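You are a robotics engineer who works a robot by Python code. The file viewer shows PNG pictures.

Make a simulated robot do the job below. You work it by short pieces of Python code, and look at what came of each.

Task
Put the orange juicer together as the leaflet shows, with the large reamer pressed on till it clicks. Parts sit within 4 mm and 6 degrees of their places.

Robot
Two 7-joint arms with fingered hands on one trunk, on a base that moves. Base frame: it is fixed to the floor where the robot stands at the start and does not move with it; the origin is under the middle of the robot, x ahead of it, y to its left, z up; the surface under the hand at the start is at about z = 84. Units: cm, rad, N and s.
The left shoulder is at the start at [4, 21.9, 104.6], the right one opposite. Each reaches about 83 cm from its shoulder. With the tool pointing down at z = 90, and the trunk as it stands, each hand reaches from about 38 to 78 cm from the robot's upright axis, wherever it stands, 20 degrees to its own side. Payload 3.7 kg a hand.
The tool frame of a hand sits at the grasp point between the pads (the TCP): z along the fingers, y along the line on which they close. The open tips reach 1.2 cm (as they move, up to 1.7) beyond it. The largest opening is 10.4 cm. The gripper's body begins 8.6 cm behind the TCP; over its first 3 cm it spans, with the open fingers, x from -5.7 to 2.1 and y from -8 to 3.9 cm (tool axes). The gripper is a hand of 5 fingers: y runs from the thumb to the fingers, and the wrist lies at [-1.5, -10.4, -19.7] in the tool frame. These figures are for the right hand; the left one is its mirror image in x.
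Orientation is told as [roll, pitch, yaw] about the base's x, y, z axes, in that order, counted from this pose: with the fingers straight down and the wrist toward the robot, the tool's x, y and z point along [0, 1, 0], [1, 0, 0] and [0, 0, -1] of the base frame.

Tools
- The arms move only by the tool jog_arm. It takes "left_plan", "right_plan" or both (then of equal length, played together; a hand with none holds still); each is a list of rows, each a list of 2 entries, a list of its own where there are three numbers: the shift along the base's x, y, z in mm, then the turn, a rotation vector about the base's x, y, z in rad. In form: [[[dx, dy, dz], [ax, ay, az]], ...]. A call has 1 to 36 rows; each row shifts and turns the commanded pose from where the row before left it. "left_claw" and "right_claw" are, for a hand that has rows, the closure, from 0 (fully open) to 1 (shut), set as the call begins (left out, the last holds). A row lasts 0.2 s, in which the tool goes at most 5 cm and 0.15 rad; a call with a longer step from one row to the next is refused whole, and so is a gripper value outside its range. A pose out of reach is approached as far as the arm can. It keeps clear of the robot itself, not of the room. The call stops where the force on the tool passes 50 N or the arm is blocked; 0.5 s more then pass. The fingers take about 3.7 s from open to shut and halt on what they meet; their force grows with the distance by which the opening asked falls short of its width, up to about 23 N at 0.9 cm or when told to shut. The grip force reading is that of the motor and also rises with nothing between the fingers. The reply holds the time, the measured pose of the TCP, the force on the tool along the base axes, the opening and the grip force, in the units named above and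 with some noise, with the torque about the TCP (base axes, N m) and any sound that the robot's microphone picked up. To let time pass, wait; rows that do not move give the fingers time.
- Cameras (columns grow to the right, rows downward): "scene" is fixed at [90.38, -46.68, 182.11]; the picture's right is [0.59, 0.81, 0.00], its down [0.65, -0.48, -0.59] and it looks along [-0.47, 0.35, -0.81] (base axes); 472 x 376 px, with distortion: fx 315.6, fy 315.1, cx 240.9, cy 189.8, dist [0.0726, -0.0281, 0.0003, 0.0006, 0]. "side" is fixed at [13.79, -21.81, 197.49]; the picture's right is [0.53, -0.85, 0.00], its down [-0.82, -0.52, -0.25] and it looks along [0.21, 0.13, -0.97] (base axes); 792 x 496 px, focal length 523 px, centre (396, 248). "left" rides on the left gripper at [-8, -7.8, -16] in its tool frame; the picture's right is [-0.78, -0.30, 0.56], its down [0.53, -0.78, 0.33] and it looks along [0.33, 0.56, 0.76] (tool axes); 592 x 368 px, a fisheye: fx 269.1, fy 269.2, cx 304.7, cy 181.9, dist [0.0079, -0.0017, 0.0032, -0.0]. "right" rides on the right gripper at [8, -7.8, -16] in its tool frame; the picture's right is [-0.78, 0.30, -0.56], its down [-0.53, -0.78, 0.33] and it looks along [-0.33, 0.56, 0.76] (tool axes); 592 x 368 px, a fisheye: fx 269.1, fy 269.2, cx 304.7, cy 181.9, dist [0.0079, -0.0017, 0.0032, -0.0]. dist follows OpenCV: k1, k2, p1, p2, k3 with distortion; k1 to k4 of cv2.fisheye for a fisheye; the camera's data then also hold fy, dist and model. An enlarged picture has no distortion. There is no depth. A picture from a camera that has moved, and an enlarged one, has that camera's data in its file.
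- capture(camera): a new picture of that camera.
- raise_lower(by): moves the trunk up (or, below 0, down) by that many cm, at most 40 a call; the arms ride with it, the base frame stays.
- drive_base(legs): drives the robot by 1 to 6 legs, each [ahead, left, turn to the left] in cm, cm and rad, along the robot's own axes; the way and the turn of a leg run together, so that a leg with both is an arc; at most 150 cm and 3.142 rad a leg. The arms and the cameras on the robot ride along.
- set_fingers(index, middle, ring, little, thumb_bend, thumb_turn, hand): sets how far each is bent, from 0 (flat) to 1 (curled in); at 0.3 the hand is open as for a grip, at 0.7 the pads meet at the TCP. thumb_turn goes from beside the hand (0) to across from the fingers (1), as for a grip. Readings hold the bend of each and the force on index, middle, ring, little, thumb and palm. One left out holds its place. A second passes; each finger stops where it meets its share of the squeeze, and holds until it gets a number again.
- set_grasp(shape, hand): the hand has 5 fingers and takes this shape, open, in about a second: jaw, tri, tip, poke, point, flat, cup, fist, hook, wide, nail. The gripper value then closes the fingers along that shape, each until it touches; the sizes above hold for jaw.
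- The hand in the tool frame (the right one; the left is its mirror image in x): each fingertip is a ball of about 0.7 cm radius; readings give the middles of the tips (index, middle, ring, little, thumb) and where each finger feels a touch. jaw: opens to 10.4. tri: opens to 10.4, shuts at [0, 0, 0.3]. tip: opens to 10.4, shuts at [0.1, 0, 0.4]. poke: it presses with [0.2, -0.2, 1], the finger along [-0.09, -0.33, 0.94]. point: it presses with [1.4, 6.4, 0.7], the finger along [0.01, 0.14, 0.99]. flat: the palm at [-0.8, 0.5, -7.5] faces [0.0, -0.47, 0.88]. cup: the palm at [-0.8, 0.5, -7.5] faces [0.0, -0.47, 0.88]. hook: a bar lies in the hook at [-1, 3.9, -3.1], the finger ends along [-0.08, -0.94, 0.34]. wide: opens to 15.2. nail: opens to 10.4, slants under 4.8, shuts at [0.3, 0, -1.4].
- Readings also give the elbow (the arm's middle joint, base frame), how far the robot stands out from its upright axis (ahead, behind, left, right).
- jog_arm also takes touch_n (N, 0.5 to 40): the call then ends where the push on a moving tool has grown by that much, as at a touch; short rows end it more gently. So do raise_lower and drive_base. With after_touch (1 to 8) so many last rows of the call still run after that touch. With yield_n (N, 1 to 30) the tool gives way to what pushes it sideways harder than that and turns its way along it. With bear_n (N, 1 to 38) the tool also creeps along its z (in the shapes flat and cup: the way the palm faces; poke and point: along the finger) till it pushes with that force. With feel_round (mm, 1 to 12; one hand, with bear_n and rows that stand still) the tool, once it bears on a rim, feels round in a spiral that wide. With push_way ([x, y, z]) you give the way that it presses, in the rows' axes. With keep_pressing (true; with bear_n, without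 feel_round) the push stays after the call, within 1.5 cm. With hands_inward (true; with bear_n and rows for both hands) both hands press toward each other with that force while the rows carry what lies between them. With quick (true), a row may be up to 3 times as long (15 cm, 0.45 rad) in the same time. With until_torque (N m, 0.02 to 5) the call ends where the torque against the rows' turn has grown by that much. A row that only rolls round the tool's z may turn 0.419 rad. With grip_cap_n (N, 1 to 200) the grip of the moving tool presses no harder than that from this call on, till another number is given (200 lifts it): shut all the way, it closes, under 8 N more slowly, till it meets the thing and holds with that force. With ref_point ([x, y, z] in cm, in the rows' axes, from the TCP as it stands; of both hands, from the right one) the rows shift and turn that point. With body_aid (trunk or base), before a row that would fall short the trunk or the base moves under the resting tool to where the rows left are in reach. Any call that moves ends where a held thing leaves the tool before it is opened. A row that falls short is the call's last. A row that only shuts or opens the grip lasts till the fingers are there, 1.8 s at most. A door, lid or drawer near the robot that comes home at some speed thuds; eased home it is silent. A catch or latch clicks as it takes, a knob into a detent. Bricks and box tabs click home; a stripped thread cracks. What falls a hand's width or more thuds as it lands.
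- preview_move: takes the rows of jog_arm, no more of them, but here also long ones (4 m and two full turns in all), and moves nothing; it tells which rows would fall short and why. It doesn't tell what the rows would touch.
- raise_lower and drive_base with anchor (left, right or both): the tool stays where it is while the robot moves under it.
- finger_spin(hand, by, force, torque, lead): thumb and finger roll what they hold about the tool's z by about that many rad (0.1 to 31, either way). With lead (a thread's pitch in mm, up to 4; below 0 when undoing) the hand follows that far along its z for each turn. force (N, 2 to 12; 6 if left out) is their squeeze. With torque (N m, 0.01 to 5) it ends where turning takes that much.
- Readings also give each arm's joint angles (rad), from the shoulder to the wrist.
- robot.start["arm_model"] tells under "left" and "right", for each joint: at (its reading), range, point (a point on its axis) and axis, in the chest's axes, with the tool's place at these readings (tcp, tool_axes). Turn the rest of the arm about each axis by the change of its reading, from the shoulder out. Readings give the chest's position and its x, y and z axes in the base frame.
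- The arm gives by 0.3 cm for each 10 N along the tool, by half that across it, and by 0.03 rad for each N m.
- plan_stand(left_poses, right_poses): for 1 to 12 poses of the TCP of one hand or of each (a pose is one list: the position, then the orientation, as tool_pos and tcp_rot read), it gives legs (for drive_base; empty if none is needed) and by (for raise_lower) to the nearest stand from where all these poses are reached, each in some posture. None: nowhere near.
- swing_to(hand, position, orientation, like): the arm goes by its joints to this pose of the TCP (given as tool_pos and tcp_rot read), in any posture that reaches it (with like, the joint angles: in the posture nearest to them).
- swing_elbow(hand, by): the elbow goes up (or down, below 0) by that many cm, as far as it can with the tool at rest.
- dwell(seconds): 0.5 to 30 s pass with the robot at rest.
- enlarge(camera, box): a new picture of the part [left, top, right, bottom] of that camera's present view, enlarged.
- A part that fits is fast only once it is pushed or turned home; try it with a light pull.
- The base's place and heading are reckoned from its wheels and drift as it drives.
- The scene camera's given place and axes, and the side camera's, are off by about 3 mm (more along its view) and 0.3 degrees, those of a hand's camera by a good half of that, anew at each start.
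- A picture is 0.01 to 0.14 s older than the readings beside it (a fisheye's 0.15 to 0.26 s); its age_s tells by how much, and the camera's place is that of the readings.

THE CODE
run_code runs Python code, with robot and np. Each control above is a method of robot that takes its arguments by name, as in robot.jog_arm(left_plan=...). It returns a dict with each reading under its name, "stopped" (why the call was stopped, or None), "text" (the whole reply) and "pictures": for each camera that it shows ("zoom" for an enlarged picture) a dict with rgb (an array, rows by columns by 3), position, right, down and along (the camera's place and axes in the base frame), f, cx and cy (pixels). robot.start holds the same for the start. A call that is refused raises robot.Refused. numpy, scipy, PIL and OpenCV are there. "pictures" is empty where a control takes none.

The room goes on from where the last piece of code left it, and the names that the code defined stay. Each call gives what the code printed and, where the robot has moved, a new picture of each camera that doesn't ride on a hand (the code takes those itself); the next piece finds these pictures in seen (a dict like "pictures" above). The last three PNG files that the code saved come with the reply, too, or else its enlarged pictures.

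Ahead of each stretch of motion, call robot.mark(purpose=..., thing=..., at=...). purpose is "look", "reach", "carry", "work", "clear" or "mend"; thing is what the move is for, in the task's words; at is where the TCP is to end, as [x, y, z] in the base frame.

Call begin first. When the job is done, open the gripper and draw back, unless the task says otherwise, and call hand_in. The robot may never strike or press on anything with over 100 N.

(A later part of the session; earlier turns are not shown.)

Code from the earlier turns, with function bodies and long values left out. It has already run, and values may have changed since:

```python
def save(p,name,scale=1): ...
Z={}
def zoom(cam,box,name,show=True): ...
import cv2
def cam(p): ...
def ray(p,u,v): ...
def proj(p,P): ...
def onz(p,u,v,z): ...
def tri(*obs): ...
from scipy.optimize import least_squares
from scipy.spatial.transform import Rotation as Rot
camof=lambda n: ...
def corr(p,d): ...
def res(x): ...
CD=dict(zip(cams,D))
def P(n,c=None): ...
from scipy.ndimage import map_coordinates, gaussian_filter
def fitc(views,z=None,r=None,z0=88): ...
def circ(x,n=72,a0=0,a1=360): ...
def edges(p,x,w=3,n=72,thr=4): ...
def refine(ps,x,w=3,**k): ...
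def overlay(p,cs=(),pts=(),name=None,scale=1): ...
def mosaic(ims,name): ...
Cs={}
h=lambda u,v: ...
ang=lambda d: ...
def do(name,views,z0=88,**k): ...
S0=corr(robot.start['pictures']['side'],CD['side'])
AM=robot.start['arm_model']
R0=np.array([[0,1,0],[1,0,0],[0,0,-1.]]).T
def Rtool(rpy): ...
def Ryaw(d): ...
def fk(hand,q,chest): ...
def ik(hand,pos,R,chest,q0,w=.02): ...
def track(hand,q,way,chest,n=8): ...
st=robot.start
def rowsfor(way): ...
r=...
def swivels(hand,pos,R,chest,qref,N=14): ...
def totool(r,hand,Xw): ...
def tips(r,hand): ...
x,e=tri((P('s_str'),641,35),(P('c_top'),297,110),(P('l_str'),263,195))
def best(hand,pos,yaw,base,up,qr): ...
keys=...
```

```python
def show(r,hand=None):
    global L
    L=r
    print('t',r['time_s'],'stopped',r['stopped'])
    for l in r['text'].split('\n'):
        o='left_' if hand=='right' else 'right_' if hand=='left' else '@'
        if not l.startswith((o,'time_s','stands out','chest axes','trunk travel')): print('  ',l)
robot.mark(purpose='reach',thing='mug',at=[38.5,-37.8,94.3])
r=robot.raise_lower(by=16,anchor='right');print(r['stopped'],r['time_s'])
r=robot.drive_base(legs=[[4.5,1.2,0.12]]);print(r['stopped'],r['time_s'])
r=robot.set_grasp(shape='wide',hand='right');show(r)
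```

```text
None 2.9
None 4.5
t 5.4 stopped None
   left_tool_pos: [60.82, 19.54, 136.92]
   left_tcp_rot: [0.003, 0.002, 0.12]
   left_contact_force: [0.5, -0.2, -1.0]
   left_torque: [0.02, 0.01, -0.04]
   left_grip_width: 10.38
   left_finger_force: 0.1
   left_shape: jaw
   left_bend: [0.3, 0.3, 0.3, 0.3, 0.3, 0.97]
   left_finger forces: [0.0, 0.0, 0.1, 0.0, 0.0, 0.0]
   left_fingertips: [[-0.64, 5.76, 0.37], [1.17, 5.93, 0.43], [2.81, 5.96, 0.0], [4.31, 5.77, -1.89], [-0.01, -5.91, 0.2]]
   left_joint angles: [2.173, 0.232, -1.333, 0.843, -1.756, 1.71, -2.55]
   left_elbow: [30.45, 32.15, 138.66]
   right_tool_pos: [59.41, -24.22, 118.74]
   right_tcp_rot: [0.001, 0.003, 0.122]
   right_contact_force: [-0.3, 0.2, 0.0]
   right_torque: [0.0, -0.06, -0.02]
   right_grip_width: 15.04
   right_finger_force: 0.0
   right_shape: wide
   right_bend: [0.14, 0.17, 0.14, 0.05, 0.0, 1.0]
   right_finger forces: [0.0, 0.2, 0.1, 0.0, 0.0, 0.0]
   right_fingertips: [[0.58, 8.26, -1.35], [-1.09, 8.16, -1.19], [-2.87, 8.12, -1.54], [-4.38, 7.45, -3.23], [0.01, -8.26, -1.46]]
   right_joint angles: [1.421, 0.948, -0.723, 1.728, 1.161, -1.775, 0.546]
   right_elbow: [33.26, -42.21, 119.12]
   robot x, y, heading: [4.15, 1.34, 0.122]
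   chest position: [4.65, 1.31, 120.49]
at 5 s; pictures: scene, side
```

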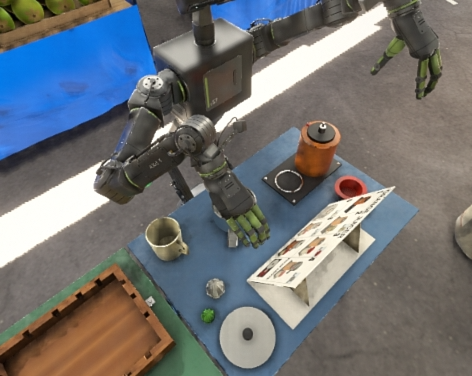

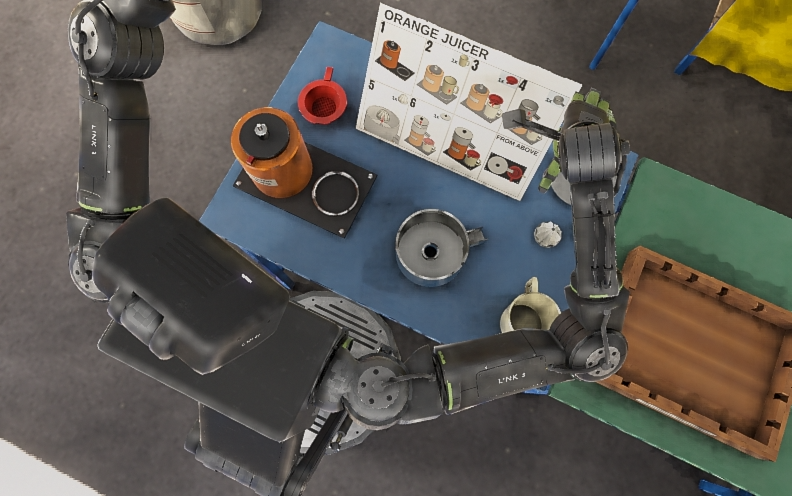

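```python
def look(c,Xw,rad,name=None):
    """enlarged, corrected picture of camera c round the point Xw"""
    p=corr(robot.capture(camera=c)['pictures'][c],CD[c]);Xw=np.array(Xw[:3],float)
    u=proj(p,Xw)[0];s=rad/np.linalg.norm(Xw-p['position'])*p['f'];H,W=np.asarray(p['rgb']).shape[:2]
    box=[max(0,u[0]-s),max(0,u[1]-s),min(W,u[0]+s),min(H,u[1]+s)]
    if box[2]-box[0]<8 or box[3]-box[1]<8: print('not in view',c,u);return None
    q=robot.enlarge(camera=c,box=[int(b) for b in box])['pictures']['zoom']
    if name: Z[name]=q
    return corr(q,CD[c])
def shift(p,x,ws=(10,5,2.5)):
    y=np.array(x,float)
    for w in ws:
        f,e=fitc([(p,edges(p,y,w))],z=x[2],r=x[3]);y[:2]=f[:2]
    return y,e
ims=[]
for c,k in [('right','lid'),('right','ream'),('left','str'),('left','ring'),('right','bowl'),('side','mug')]:
    p=look(c,Cs[k],Cs[k][3]*1.3)
    if p is None: continue
    y,e=shift(p,Cs[k]);print(c,k,y-Cs[k],e);ims.append(overlay(p,[Cs[k]]))
mosaic(ims[:2],'a.png');mosaic(ims[2:4],'b.png')
mosaic([robot.capture(camera=c)['pictures'][c]['rgb'] for c in('left','right')],'c.png')
```

```text
right lid [ 0.041 -0.073  0.     0.   ] 0.0106079396708208
right ream [ 0.03  -0.042  0.     0.   ] 0.025686919760669513
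left str [ 0.065 -0.253  0.     0.   ] 0.0160016085134037
left ring [ 0.081 -0.227  0.     0.   ] 0.021586130504538177
right bowl [0.049 0.006 0.    0.   ] 0.010992501019395518
side mug [ 0.001 -0.023  0.     0.   ] 0.010896590444639897
at 5 s; pictures: a.png, b.png, c.png
```

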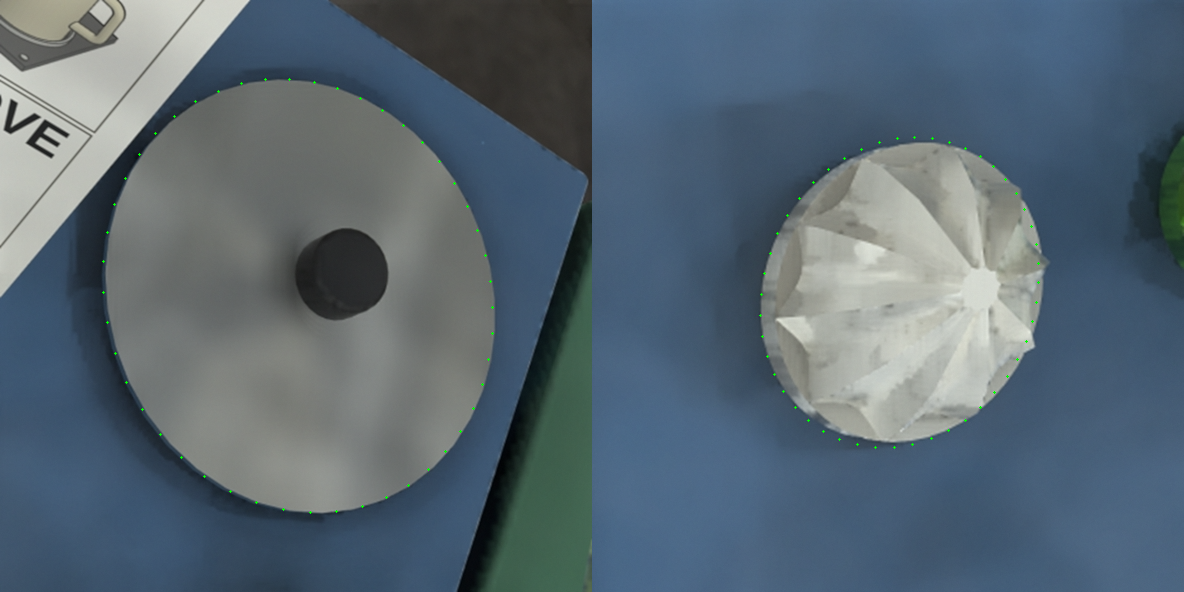

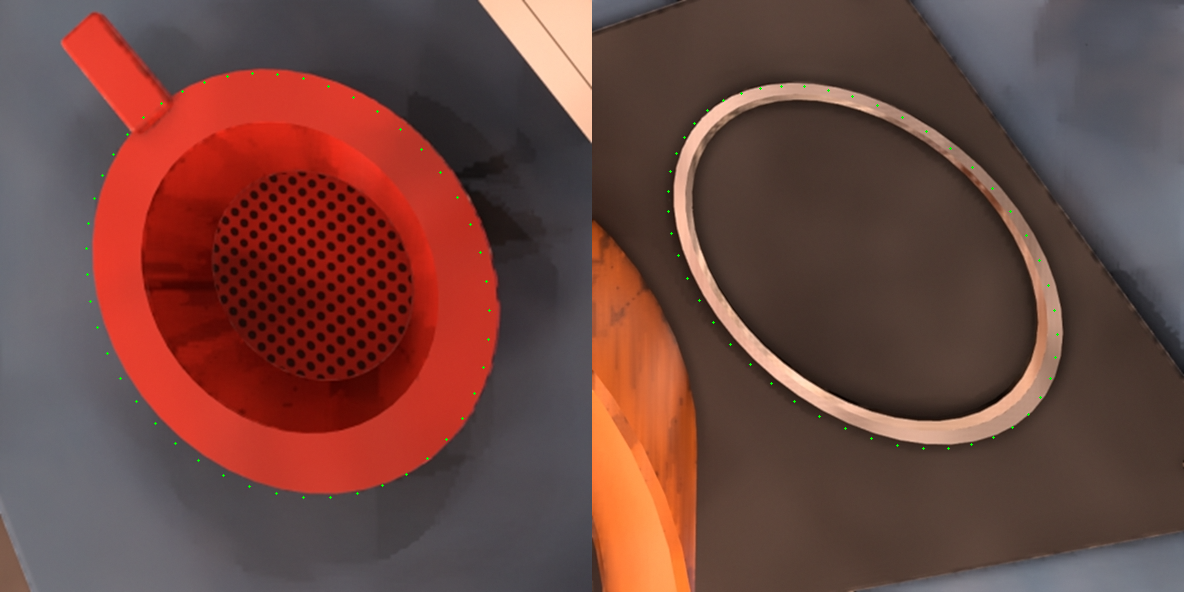

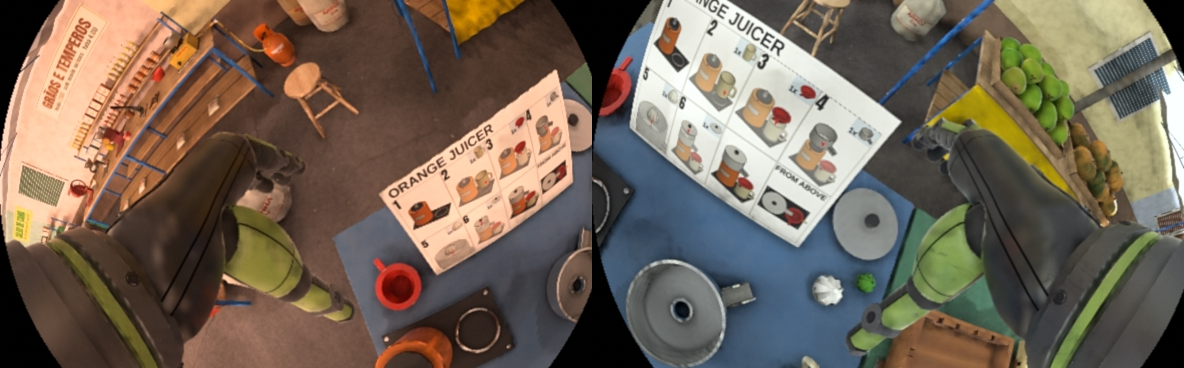

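```python
from scipy.ndimage import gaussian_filter1d
YAW={'left':7.,'right':7.}
def pose(hand):
    R=Rtool(L[hand+'_tcp_rot'])@R0.T;e=np.degrees(Rot.from_matrix(R).as_euler('xyz'))
    y=YAW[hand]+(e[2]-YAW[hand]+180)%360-180
    return np.r_[L[hand+'_tool_pos'],y]
def mkrows(hand,way,v=4.2,w=7.6,n=None,rnd=1.0):
    """way: [x,y,z,yaw]; corners rounded, eased in and out"""
    W=np.array([pose(hand)]+[list(a) for a in way],float)
    d=np.maximum(np.linalg.norm(np.diff(W[:,:3],axis=0),axis=1)/v,np.abs(np.diff(W[:,3]))/w)+1e-6
    s=np.r_[0,np.cumsum(d)];T=s[-1];pad=1.5*rnd
    t=np.arange(-4*rnd,T+4*rnd,.02);Q=np.stack([gaussian_filter1d(np.interp(t,s,W[:,k]),rnd*.6/.02,mode='nearest') for k in range(4)],1)
    n=n or int(np.ceil(T+2*pad-1.0*rnd));ts=np.linspace(-pad+.5*rnd,T+pad-.5*rnd,n+1)
    S=np.stack([np.interp(ts,t,Q[:,k]) for k in range(4)],1);S[0]=W[0];S[-1]=W[-1]
    return [[list(map(float,dd[:3]*10)),[0,0,float(np.radians(dd[3]))]] for dd in np.diff(S,axis=0)],S
def go(hand,way,claw=None,v=4.2,w=7.6,rnd=1.0,**k):
    rows,S=mkrows(hand,way,v,w,rnd=rnd)
    pv=robot.preview_move(**{hand+'_plan':rows})
    if 'every row is in reach' not in pv['text']: print('NOT MOVED',pv['text']);return None
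    a={hand+'_plan':rows}
    if claw is not None:a[hand+'_claw']=claw
    r=robot.jog_arm(**a,**k);YAW[hand]=way[-1][3];show(r,hand);return r
def ux(y): return Ryaw(y)[:2,0]
def uy(y): return Ryaw(y)[:2,1]
g=Cs['mug'][:2]+[.05,0]+0.5*ux(115)
robot.mark(purpose='reach',thing='mug',at=[*g,94.2])
go('right',[[*g,101.5,115],[*g,94.2,115]],claw=0.12)
p=look('right',Cs['mug'],8);y,e=shift(p,Cs['mug']);print(y-Cs['mug'],e)
p2=look('scene',Cs['mug'],12)
mosaic([overlay(p,[Cs['mug']],tips(L,'right')),overlay(p2,[Cs['mug']],tips(L,'right'),scale=1.5)],'a.png')
```

```text
t 10.3 stopped None
   right_tool_pos: [38.34, -37.76, 94.38]
   right_tcp_rot: [0.007, 0.0, 2.003]
   right_contact_force: [-0.2, -0.5, -0.5]
   right_torque: [0.0, 0.03, 0.01]
   right_grip_width: 13.4
   right_finger_force: 0.0
   right_shape: wide
   right_bend: [0.21, 0.22, 0.2, 0.14, 0.0, 1.0]
   right_finger forces: [0.0, 0.0, 0.1, 0.0, 0.0, 0.0]
   right_fingertips: [[0.61, 7.31, -0.65], [-1.05, 7.39, -0.65], [-2.81, 7.47, -0.9], [-4.34, 6.84, -2.8], [-0.03, -7.44, -0.73]]
   right_joint angles: [0.529, 1.62, -0.775, 1.719, 2.21, -1.491, -1.869]
   right_elbow: [15.69, -51.2, 121.57]
   right joints allow a turn about the tool's z of: [2.269, -1.745]
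   robot x, y, heading: [4.15, 1.34, 0.122]
   chest position: [4.65, 1.19, 120.53]
[ 0.174 -0.047  0.     0.   ] 0.050267580569868124
at 10 s; pictures: scene, side, a.png
```

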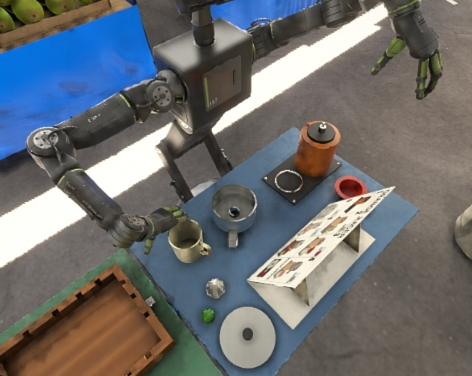

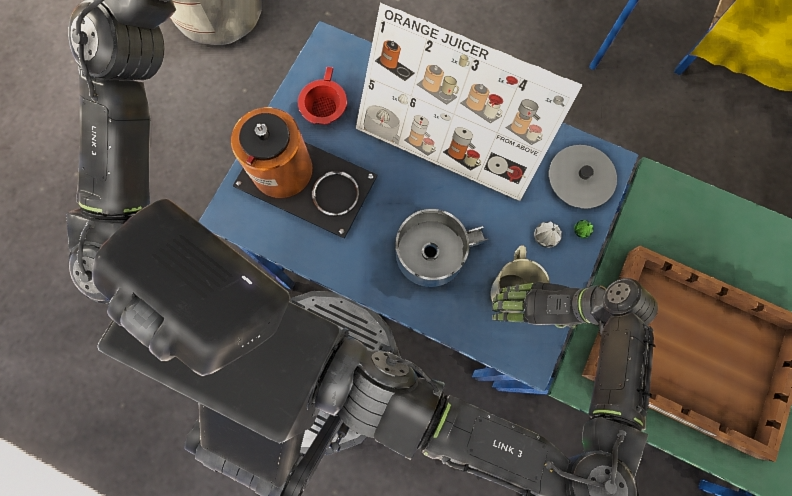

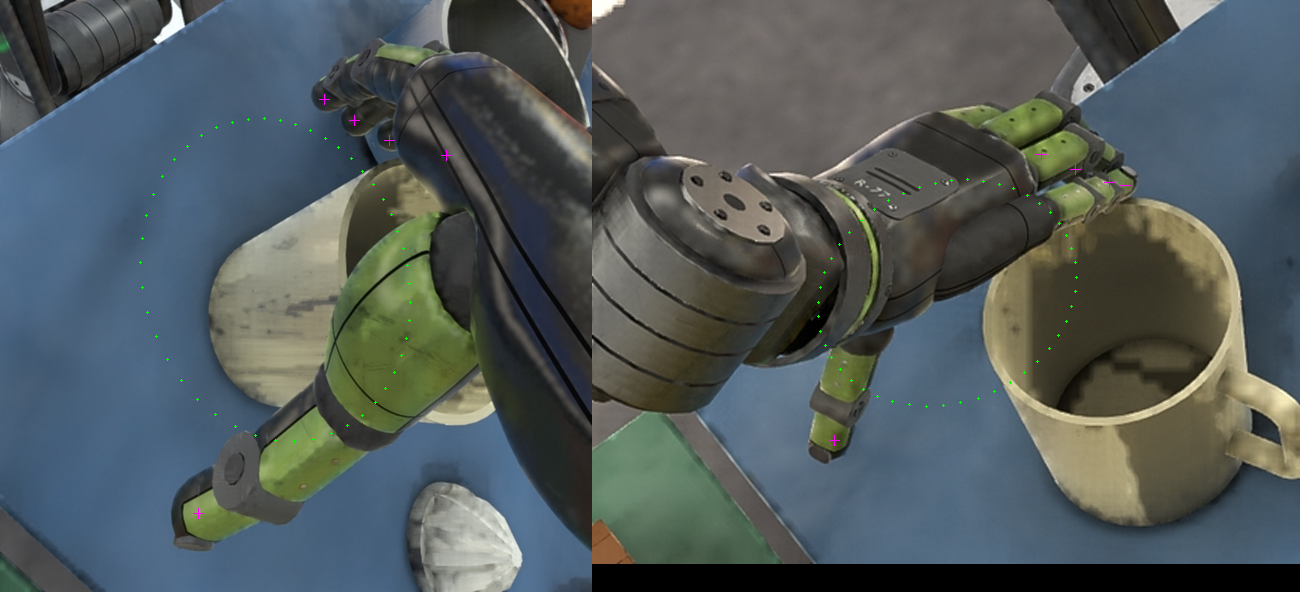

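```python
keep=(L,dict(YAW));L=r;YAW['right']=7.
rows,S=mkrows('right',[[*g,101.5,115],[*g,94.2,115]]);print(S[-7:].round(1))
L,YAW=keep
a=look('scene',[43,-32.5,91],11,'c_mug2');b=look('side',[44,-32.5,91],11,'s_mug2')
save(a,'a.png',1.5);save(b,'b.png')
for c,k in [('side','lid'),('side','ream'),('side','str'),('side','ring'),('side','bowl')]:
    p=look(c,Cs[k],Cs[k][3]*1.5);y,e=shift(p,Cs[k]);print(c,k,y-Cs[k],e)
```

```text
[[ 43.  -34.8 105.4  90.3]
 [ 41.5 -35.8 104.2  97.9]
 [ 40.  -36.8 103.  105.5]
 [ 38.7 -37.6 101.4 112.1]
 [ 38.2 -38.   98.3 114.8]
 [ 38.1 -38.   95.2 115. ]
 [ 38.1 -38.   94.2 115. ]]
side lid [0.047 0.034 0.    0.   ] 0.01313367931050522
side ream [ 0.003 -0.012  0.     0.   ] 0.019004919940679293
side str [0.005 0.007 0.    0.   ] 0.010777706247065233
side ring [-0.012 -0.007  0.     0.   ] 0.016210545035034336
side bowl [-0.014  0.002  0.     0.   ] 0.011588280558835937
at 10 s; pictures: a.png, b.png
```

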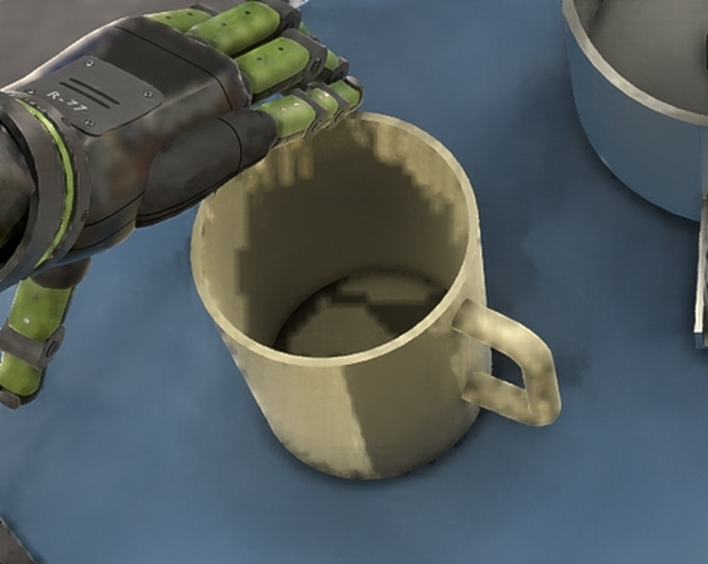

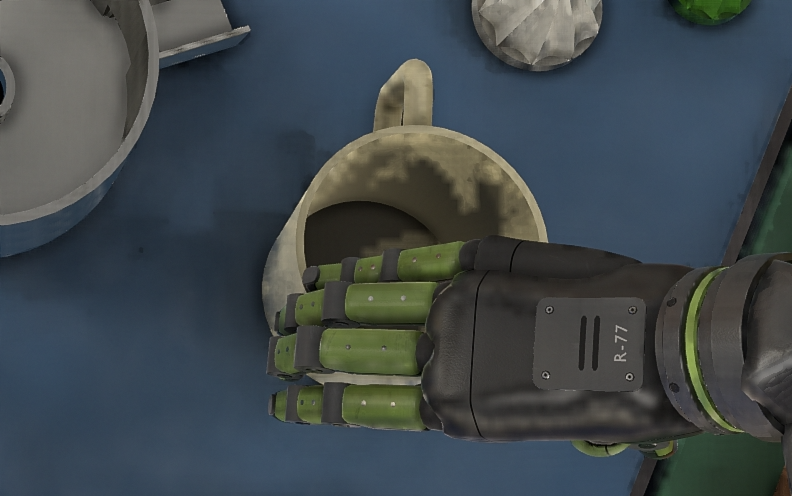

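```python
k=1/1.5
do('mug',[('c_mug2',[(191*k,250*k),(330*k,366*k),(478*k,225*k),(400*k,117*k)]),('s_mug2',[(297,240),(420,125),(547,235),(335,155)])],z0=95)
h1=tri((P('s_mug2'),417,62),(P('c_mug2'),545*k,350*k));h2=tri((P('s_mug2'),418,124),(P('c_mug2'),465*k,311*k))
print(h1,h2,ang(h1[0]-Cs['mug'][:3]),ang(h2[0]-Cs['mug'][:3]))
print(totool(L,'right',Cs['mug'][:3]))
print([round(float(np.linalg.norm(t[:2]-Cs['mug'][:2])),2) for t in tips(L,'right')])
for i in range(3): r=robot.capture(camera='side');print(r.get('right_tool_pos'),r.get('right_tcp_rot'))
```

```text
mug [ 43.236 -32.807  95.74    5.167] 0.033 [ 43.211 -32.807  95.684   5.197] 0.028
(array([ 50.71, -28.88,  93.83]), [0.06, 0.06]) (array([ 48.07, -30.33,  94.51]), [0.11, 0.11]) 27.64095007055992 27.01336961987975
[-6.488  2.457 -1.35 ]
[8.6, 7.35, 6.22, 4.88, 11.82]
None None
None None
None None
at 10 s; pictures: none, as the robot has not moved
```

```python
g=Cs['mug'][:2]+[.05,0]+0.5*ux(117)
robot.mark(purpose='reach',thing='mug',at=[*g,94.2])
p0=pose('right');m=p0[:2]+2.4*uy(115)-1.8*ux(115)
go('right',[[*m,94.3,116],[*g,94.2,117]],v=2.0,rnd=.7)
p=look('right',Cs['mug'],8);y,e=shift(p,Cs['mug'],ws=(5,2.5));print(y-Cs['mug'],e)
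p2=look('scene',Cs['mug'],12)
mosaic([overlay(p,[Cs['mug']],tips(L,'right')),overlay(p2,[Cs['mug']],tips(L,'right'),scale=1.5)],'a.png');print(g,totool(L,'right',Cs['mug'][:3]))
```

```text
t 12.4 stopped None
   right_tool_pos: [42.7, -33.1, 94.17]
   right_tcp_rot: [0.0, 0.0, 2.042]
   right_contact_force: [0.7, -0.2, 0.4]
   right_torque: [-0.01, 0.0, 0.03]
   right_grip_width: 13.4
   right_finger_force: 0.2
   right_shape: wide
   right_bend: [0.21, 0.22, 0.2, 0.14, 0.0, 1.0]
   right_finger forces: [0.0, 0.0, 0.0, 0.1, 0.1, 0.0]
   right_fingertips: [[0.61, 7.31, -0.65], [-1.05, 7.39, -0.65], [-2.81, 7.47, -0.9], [-4.34, 6.84, -2.8], [-0.03, -7.44, -0.73]]
   right_joint angles: [0.642, 1.368, -0.702, 1.672, 2.044, -1.616, -1.688]
   right_elbow: [20.77, -49.73, 115.25]
   right joints allow a turn about the tool's z of: [1.396, -1.745]
   robot x, y, heading: [4.15, 1.34, 0.122]
   chest position: [4.7, 1.21, 120.53]
[ 0.093 -0.102  0.     0.   ] 0.046375884636849184
[ 42.815 -33.034] [-0.588  0.029 -1.514]
at 12 s; pictures: scene, side, a.png
```

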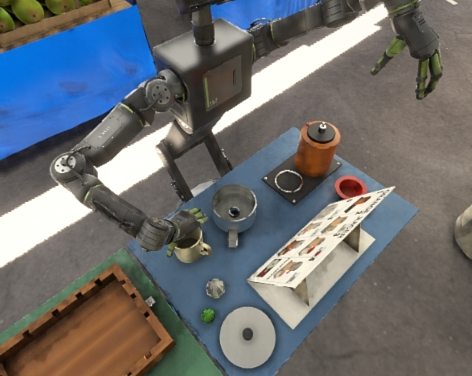

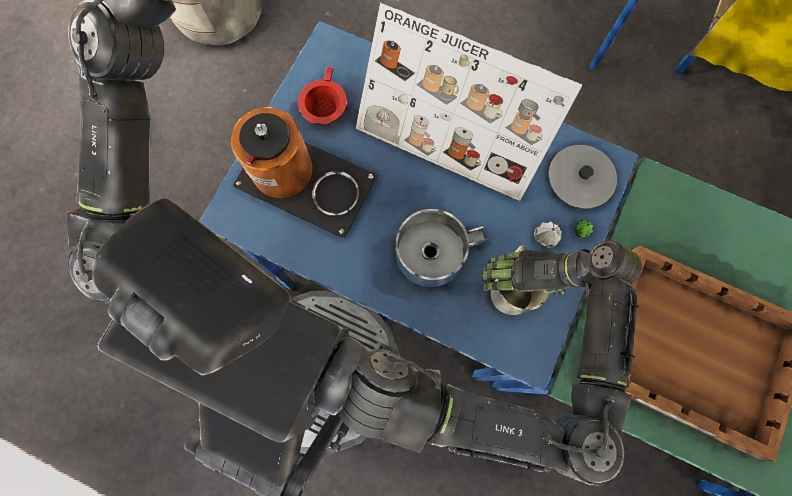

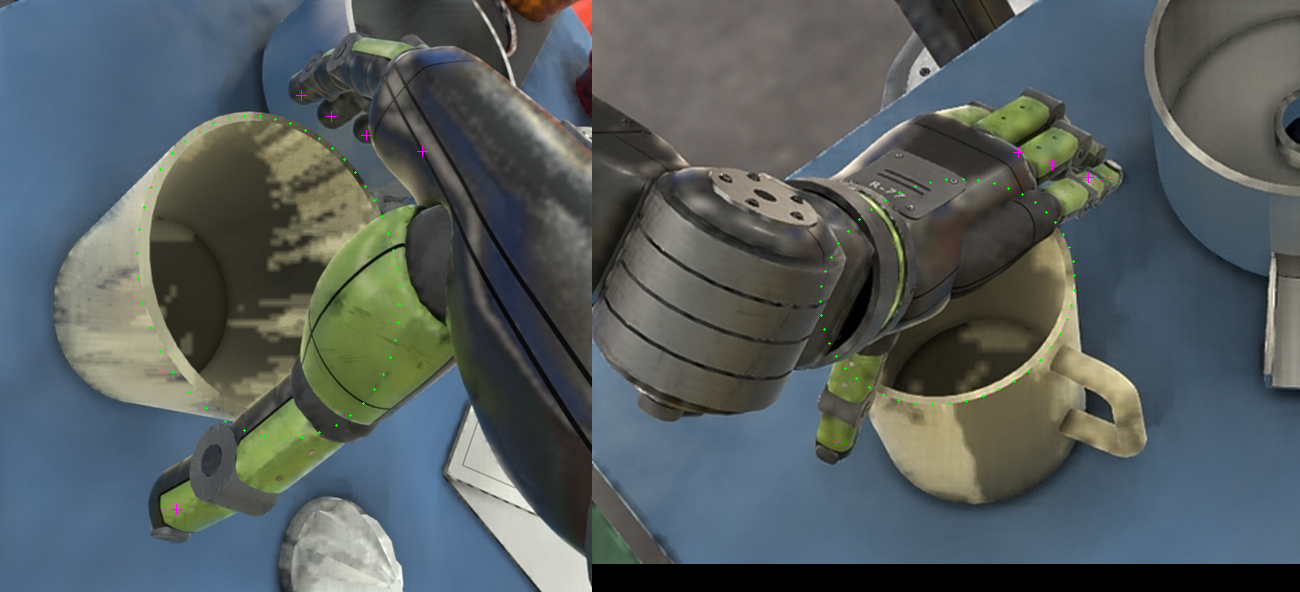

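```python
r=robot.set_fingers(index=.55,middle=.55,ring=.55,thumb_bend=.55,hand='right');show(r,'right')
p=look('right',Cs['mug'],8);p2=look('scene',Cs['mug'],12);p3=look('side',Cs['mug'],9)
for q in(p,p2,p3): y,e=shift(q,Cs['mug'],ws=(5,2.5));print(y-Cs['mug'],e)
mosaic([overlay(p,[Cs['mug']],tips(L,'right')),overlay(p2,[Cs['mug']],tips(L,'right'),scale=1.5)],'a.png')
```

```text
t 13.6 stopped None
   right_tool_pos: [42.65, -33.09, 94.23]
   right_tcp_rot: [0.0, -0.003, 2.043]
   right_contact_force: [0.0, -0.6, 1.1]
   right_mean force: [-0.01, -0.16, 0.46]
   right_torque: [0.06, 0.06, -0.03]
   right_grip_width: 9.89
   right_finger_force: 18.7
   right_shape: fingers
   right_bend: [0.36, 0.34, 0.37, 0.14, 0.35, 1.0]
   right_finger forces: [7.9, 4.1, 6.1, 0.0, 18.5, 0.0]
   right_fingertips: [[0.84, 5.25, 0.3], [-1.15, 5.54, 0.2], [-3.06, 5.01, -0.14], [-4.42, 6.83, -2.86], [-1.91, -5.8, -0.22]]
   right_touch: [[0.67, 4.85, 0.11], [-1.15, 4.94, 0.12], [-2.66, 4.66, -0.06], -, [-1.37, -5.1, -1.44]]
   right_joint angles: [0.642, 1.368, -0.702, 1.669, 2.047, -1.618, -1.689]
   right_elbow: [20.77, -49.73, 115.25]
   robot x, y, heading: [4.15, 1.34, 0.122]
   chest position: [4.67, 1.22, 120.53]
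[ 0.066 -0.091  0.     0.   ] 0.05792187250185143
[-0.261 -0.002  0.     0.   ] 0.0710163634007249
[0.108 0.015 0.    0.   ] 0.04329444213224012
at 14 s; pictures: scene, side, a.png
```

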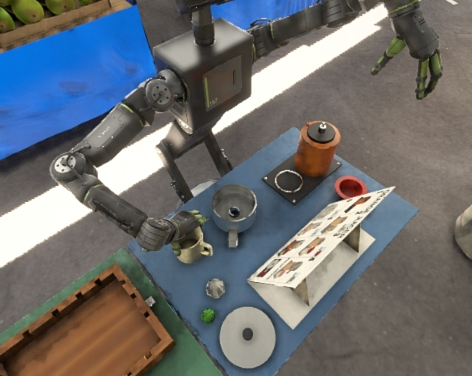

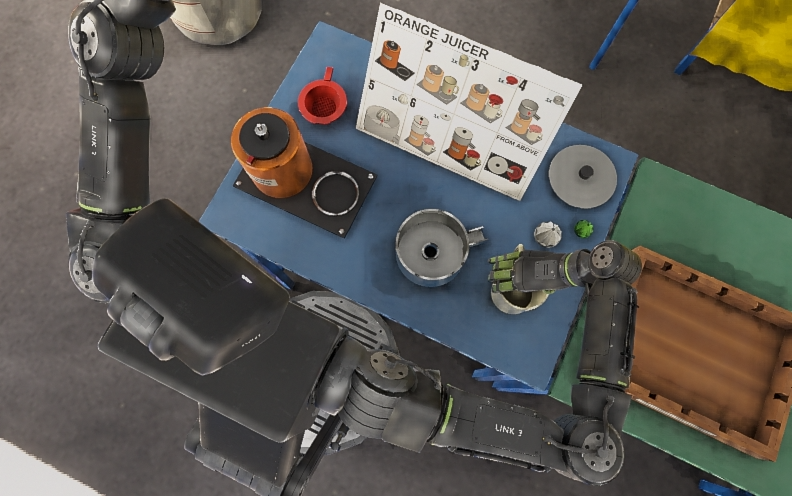

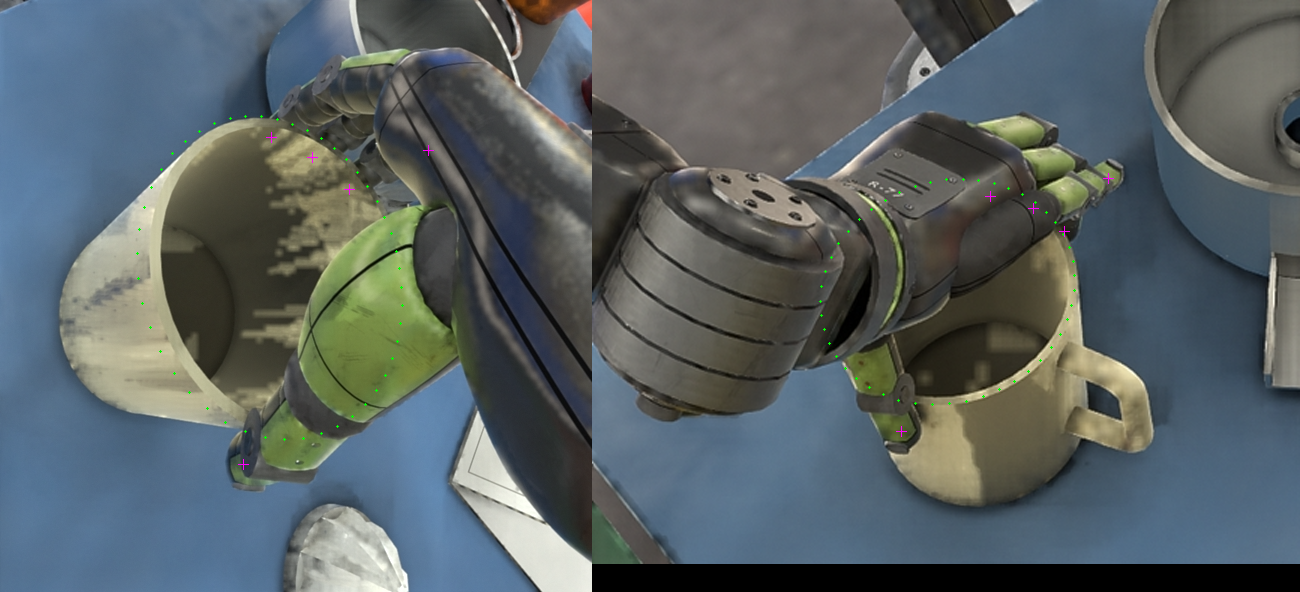

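```python
robot.mark(purpose='carry',thing='mug',at=[41.7,13.3,95.2])
p0=pose('right')
go('right',[[p0[0],p0[1],99,117],[43,-29,106.5,103]],v=3.0)
off=np.array([-1.0,0,-1.45])
def fromtool(hand,v): return np.array(L[hand+'_tool_pos'])+Rtool(L[hand+'_tcp_rot'])@np.array(v)
c=np.r_[fromtool('right',off),5.2]
p=look('right',c,8);p2=look('scene',c,12)
mosaic([overlay(p,[c]),overlay(p2,[c,[c[0],c[1],c[2]-11.55,4.55]],scale=1.5)],'a.png')
```

```text
t 15.3 stopped None
   right_tool_pos: [43.04, -29.07, 106.25]
   right_tcp_rot: [0.006, 0.002, 1.801]
   right_contact_force: [-0.1, 0.1, -1.5]
   right_torque: [0.02, 0.01, 0.01]
   right_grip_width: 9.86
   right_finger_force: 22.6
   right_shape: fingers
   right_bend: [0.36, 0.33, 0.38, 0.13, 0.36, 1.0]
   right_finger forces: [10.1, 4.4, 8.1, 0.0, 22.3, 0.0]
   right_fingertips: [[0.77, 5.27, 0.12], [-1.18, 5.53, 0.1], [-3.06, 5.01, -0.14], [-4.37, 6.91, -2.79], [-1.53, -5.77, -0.03]]
   right_touch: [[0.8, 4.87, 0.0], [-1.11, 5.03, 0.17], [-2.73, 4.71, -0.12], -, [-1.16, -5.1, -1.26]]
   right_joint angles: [0.909, 1.393, -0.63, 1.815, 2.155, -1.67, -1.185]
   right_elbow: [21.03, -49.52, 117.74]
   right joints allow a turn about the tool's z of: [4.014, -2.094]
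   robot x, y, heading: [4.15, 1.34, 0.122]
   chest position: [4.52, 1.34, 120.59]
at 15 s; pictures: scene, side, a.png
```

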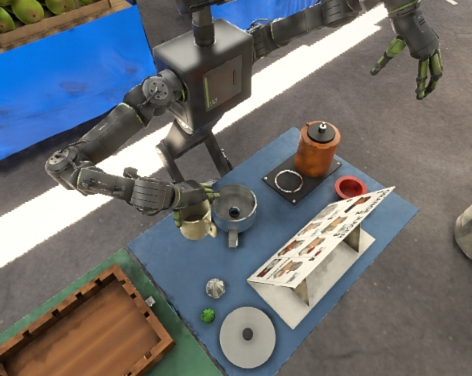

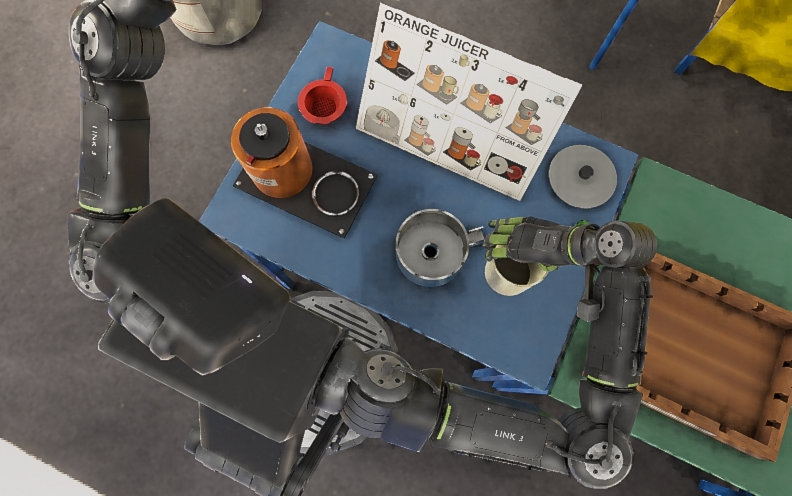

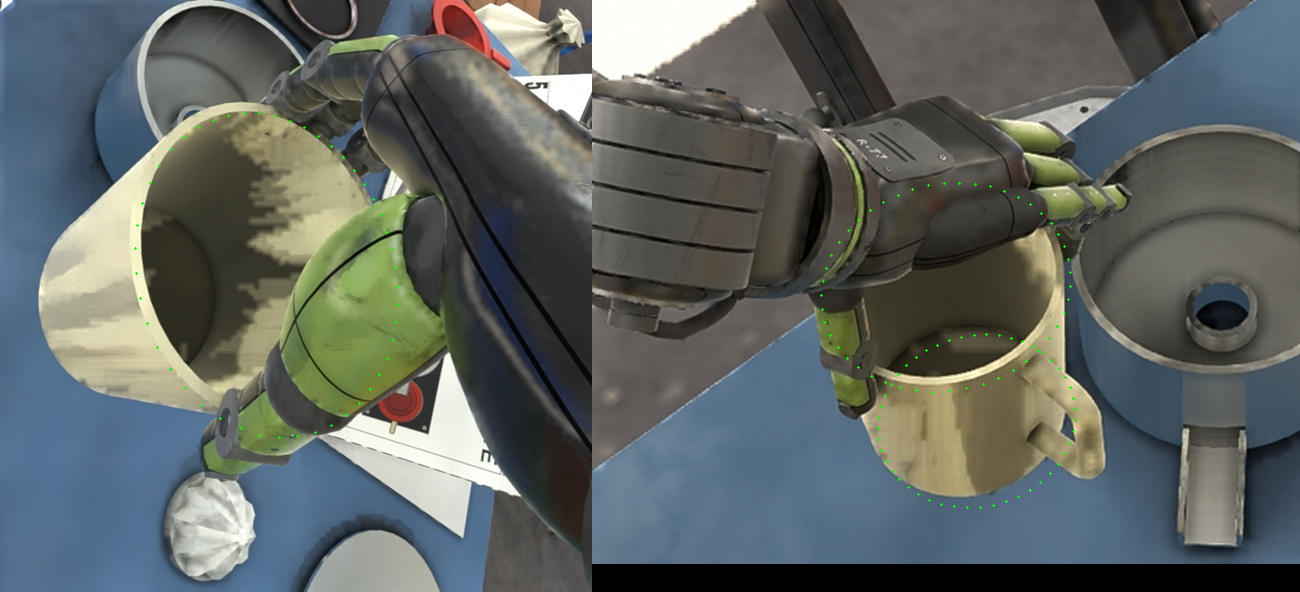

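```python
def Rt(x): return Rot.from_rotvec([x[3],x[4],0]).as_matrix()
def c3(x,h,r,n=72):
    a=np.linspace(0,2*np.pi,n,endpoint=False);return x[:3]+np.stack([r*np.cos(a),r*np.sin(a),np.full(n,h)],1)@Rt(x).T
def local(p,u,v,x,h):
    C,d=ray(p,u,v);R=Rt(x);C=R.T@(C-x[:3]);d=R.T@d;return C+d*(h-C[2])/d[2]
def fit5(data,x0,tw=.05):
    def res(x): return np.r_[[np.linalg.norm(local(p,u,v,x,h)[:2])-r for p,h,r,pts in data for u,v in pts],tw*x[3:]]
    s=least_squares(res,x0,loss='soft_l1',f_scale=.03);return s.x,float(np.median(np.abs(s.fun)))
def snap(p,x,h,r,pts,w=3):
    im=gaussian_filter(np.asarray(p['rgb']).astype(float),(0.8,0.8,0));U=proj(p,c3(x,h,r,360));T=np.roll(U,-1,0)-np.roll(U,1,0);out=[];t=np.arange(-w,w+.01,.25)
    for u in pts:
        i=np.linalg.norm(U-u,axis=1).argmin();nn=np.array([T[i,1],-T[i,0]]);nn/=np.linalg.norm(nn);Lp=np.array(u)+t[:,None]*nn
        v=np.stack([map_coordinates(im[...,k],[Lp[:,1],Lp[:,0]],order=1) for k in range(3)],1)
        g=gaussian_filter(np.linalg.norm(np.gradient(v,axis=0),axis=1),1.5);j=g.argmax();out.append(tuple(Lp[j]) if 0<j<len(t)-1 else u)
    return out
def fitobj(data,x0,**k):
    x,e=fit5(data,x0,**k);x,e=fit5([(p,h,r,snap(p,x,h,r,pts)) for p,h,r,pts in data],x,**k);print('centre',x[:3],'tilt deg',np.degrees(x[3:]),'res',round(e,3));return x
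def ov(p,x,hr,scale=1,cs=(),pts=()):
    im=overlay(p,cs,pts,scale=scale)
    for h,r in hr:
        for u in proj(p,c3(x,h,r,48)): cv2.circle(im,tuple(int(round((a+.5)*scale-.5)) for a in u),1,(0,255,255),-1)
    return im
def sc(pts,x0=592,s=1.5): return [((u-x0+.5)/s-.5,(v+.5)/s-.5) for u,v in pts]
data=[(p,0,4.85,[(142,225),(150,295),(178,352),(165,163),(240,113),(300,128),(335,160)]),(p,0,5.2,[(240,102),(290,113),(345,158),(185,120)]),(p,-11.55,4.55,[(39,300),(46,345),(48,262),(66,375)]),
(p2,0,4.85,sc([(935,376),(990,361),(1035,325),(1053,275),(890,371)])),(p2,0,5.2,sc([(935,385),(990,370),(890,380)])),(p2,-11.55,4.55,sc([(955,496),(910,484),(1000,488),(1035,465)]))]
xm=fitobj(data,np.r_[c[:3],0,0])
print('in tool',totool(L,'right',xm[:3]))
for h in (-1.2,): print('handle dir',[ang(local(p2,*u,xm,hh)) for u,hh in zip(sc([(1033,362),(1093,405)]),(-1.2,-1.9))])
print('tilt about tool axes',np.degrees(Rtool(L['right_tcp_rot']).T@np.r_[xm[3:],0]))
mosaic([ov(p,xm,[(0,5.2),(-11.55,4.55)]),ov(p2,xm,[(0,5.2),(-11.55,4.55)],1.5)],'a.png')
```

```text
centre [ 43.645 -28.911 107.958] tilt deg [-0.17   1.291] res 0.022
in tool [-0.615  0.013 -1.712]
handle dir [np.float64(13.068895681510805), np.float64(15.936539519244905)]
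tilt about tool axes [-0.129  1.296 -0.003]
at 15 s; pictures: a.png
```

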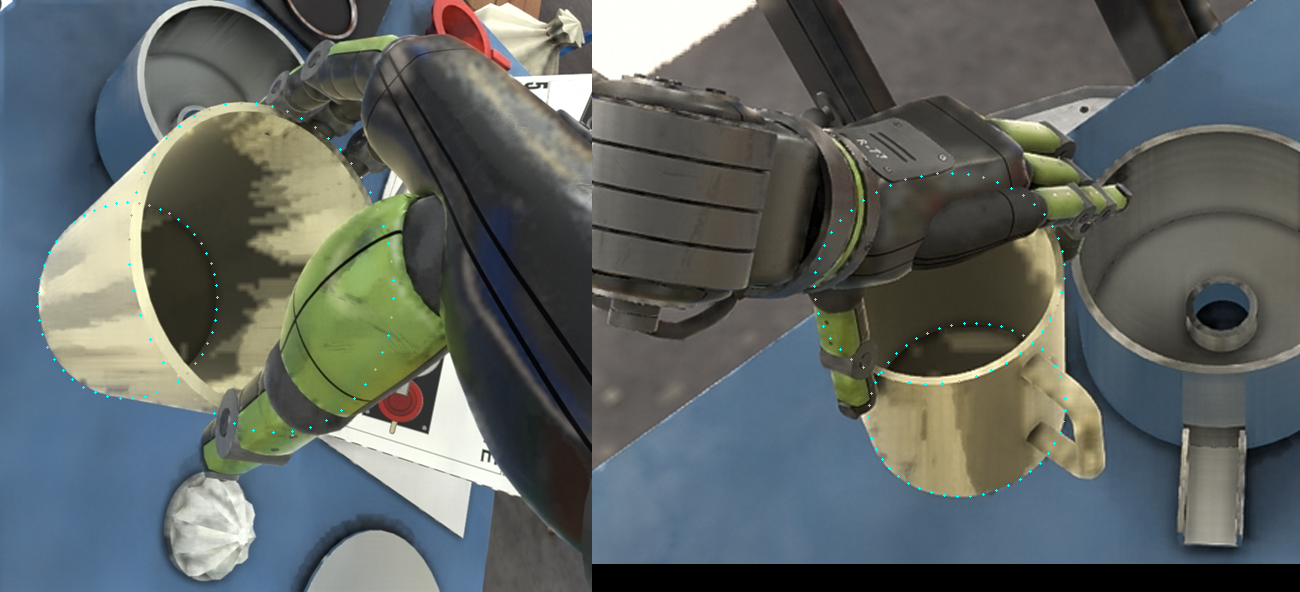

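```python
g=Cs['ring'][:2]+[.05,-.05]+0.38*ux(6)
go('right',[[42.3,3,106.3,24],[*g,101,6],[*g,97,6]],v=3.6,w=7)
c=np.r_[fromtool('right',[-.6,0,-1.71]),0,0]
p=look('right',c[:3]-[0,0,4],9);p2=look('scene',c[:3]-[0,0,6],12);p3=look('side',c[:3]-[0,2,6],10)
hr=[(0,5.2),(-11.55,4.55)]
mosaic([ov(p,c,hr,cs=[Cs['ring']]),ov(p2,c,hr,1.5,cs=[Cs['ring']])],'a.png');mosaic([ov(p3,c,hr,cs=[Cs['ring']])],'b.png');print(g)
```

```text
t 20.0 stopped None
   right_tool_pos: [41.72, 12.76, 97.24]
   right_tcp_rot: [0.0, 0.004, 0.107]
   right_contact_force: [-0.4, 0.2, -1.4]
   right_torque: [0.02, -0.01, -0.01]
   right_grip_width: 9.86
   right_finger_force: 23.0
   right_shape: fingers
   right_bend: [0.36, 0.33, 0.38, 0.12, 0.36, 1.0]
   right_finger forces: [10.1, 4.4, 8.1, 0.1, 22.3, 0.0]
   right_fingertips: [[0.77, 5.27, 0.12], [-1.18, 5.53, 0.1], [-3.06, 5.01, -0.14], [-4.37, 6.91, -2.79], [-1.53, -5.77, -0.03]]
   right_touch: [[0.72, 4.94, 0.14], [-1.1, 5.11, 0.12], [-2.64, 4.69, -0.01], -, [-1.25, -5.11, -1.25]]
   right_joint angles: [1.52, 0.094, -1.646, 2.004, 0.881, -1.74, 1.89]
   right_elbow: [42.51, -17.0, 118.79]
   right joints allow a turn about the tool's z of: [1.396, -4.363]
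   robot x, y, heading: [4.15, 1.34, 0.122]
   chest position: [4.62, 1.53, 120.38]
[41.722 12.75 ]
at 20 s; pictures: scene, side, a.png, b.png
```

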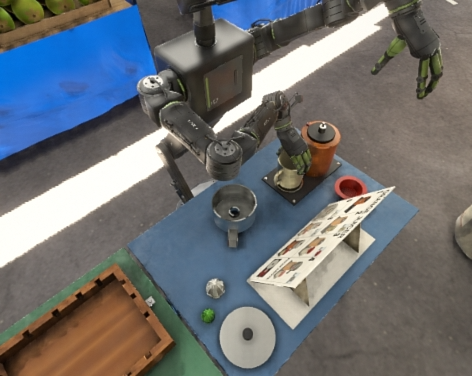

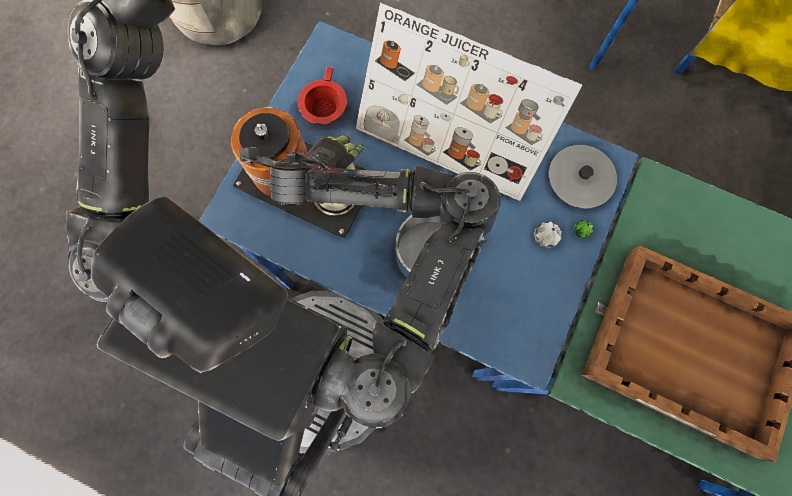

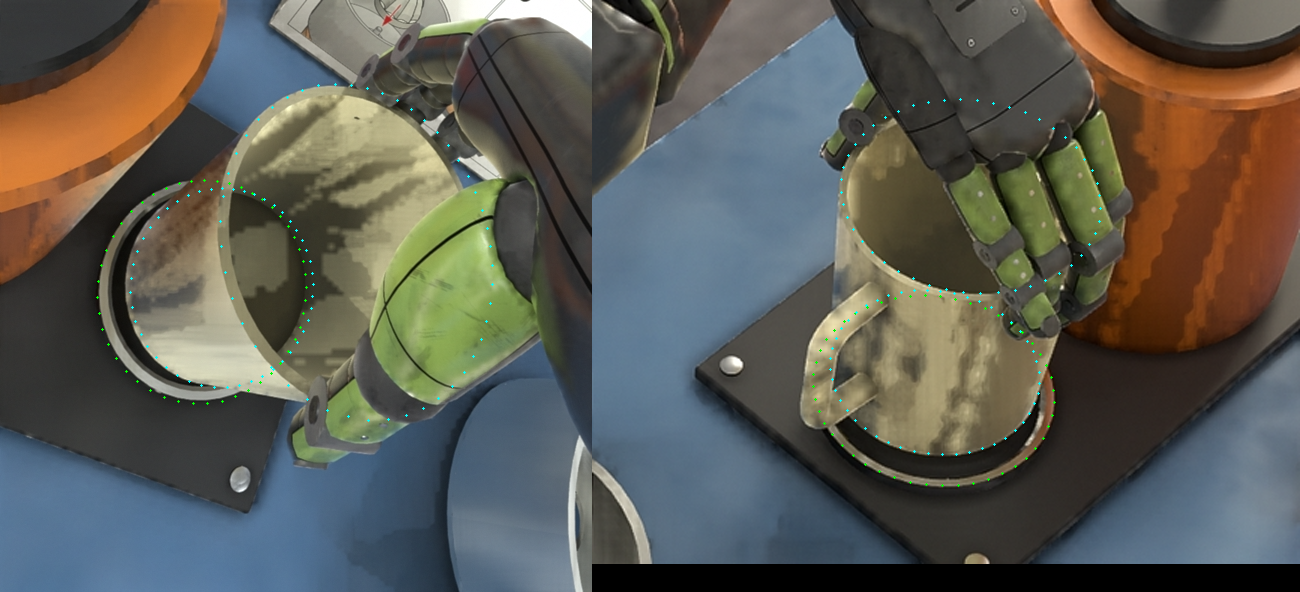

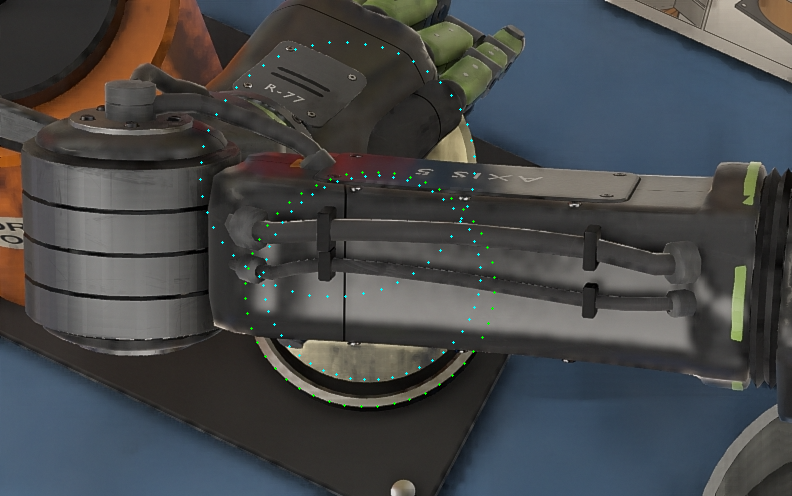

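```python
data=[(p,0,5.2,[(322,85),(265,105),(228,160),(375,98),(425,135),(283,372),(240,310),(219,225)]),(p,-11.55,4.55,[(131,288),(142,340),(175,378),(140,240)]),
(p2,0,5.2,sc([(840,185),(862,248),(905,281),(970,300)])),(p2,-11.55,4.55,sc([(945,454),(900,447),(995,445),(1025,420)])),(p3,-11.55,4.55,[(365,382),(320,371),(420,371),(445,355)])]
xm=fitobj(data,c);print('bottom',xm[:3]+Rt(xm)@[0,0,-11.55])
for q in (p,p2,p3): print('ring',shift(q,Cs['ring'],ws=(4,2.5)))
# handle centre line from the picture on the table
def onplane(p,u,v,P0,n):
    C,d=ray(p,u,v);return C+d*((P0-C)@n)/(d@n)
a=np.radians(27.3);n=np.array([-np.sin(a),np.cos(a),0]);M=Cs['mug'][:3]
HP=[onplane(P('c_mug2'),u/1.5,v/1.5,M,n)-M for u,v in [(468,316),(538,359),(543,409),(476,388)]]
HP=[(np.hypot(q[0],q[1]),q[2]) for q in HP];print(np.round(HP,2))
def handle(x,deg): a=np.radians(deg);return [x[:3]+Rt(x)@[r*np.cos(a),r*np.sin(a),h] for r,h in HP]
p4=look('scene',[42.5,6,93],6)
mosaic([overlay(p4,pts=handle(xm,-83.3),scale=1.5)],'a.png')
print(proj(p4,handle(xm,-83.3))*1.5,proj(p4,handle(xm,-80.3))*1.5)
```

```text
centre [41.863 12.17  98.687] tilt deg [0.353 0.974] res 0.039
bottom [41.667 12.241 87.139]
ring (array([41.843, 12.456, 85.852,  5.3  ]), 0.04137914301290029)
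ring (array([41.727, 12.404, 85.852,  5.3  ]), 0.050045520982663495)
ring (array([41.704, 12.421, 85.852,  5.3  ]), 0.03699072964844207)
[[ 5.36 -1.78]
 [ 8.19 -2.71]
 [ 7.99 -7.19]
 [ 4.96 -8.25]]
[[416.381 158.912]
 [316.925 261.58 ]
 [302.26  386.214]
 [394.765 337.458]] [[426.801 166.643]
 [332.734 273.59 ]
 [317.159 397.736]
 [403.925 344.432]]
at 20 s; pictures: a.png
```

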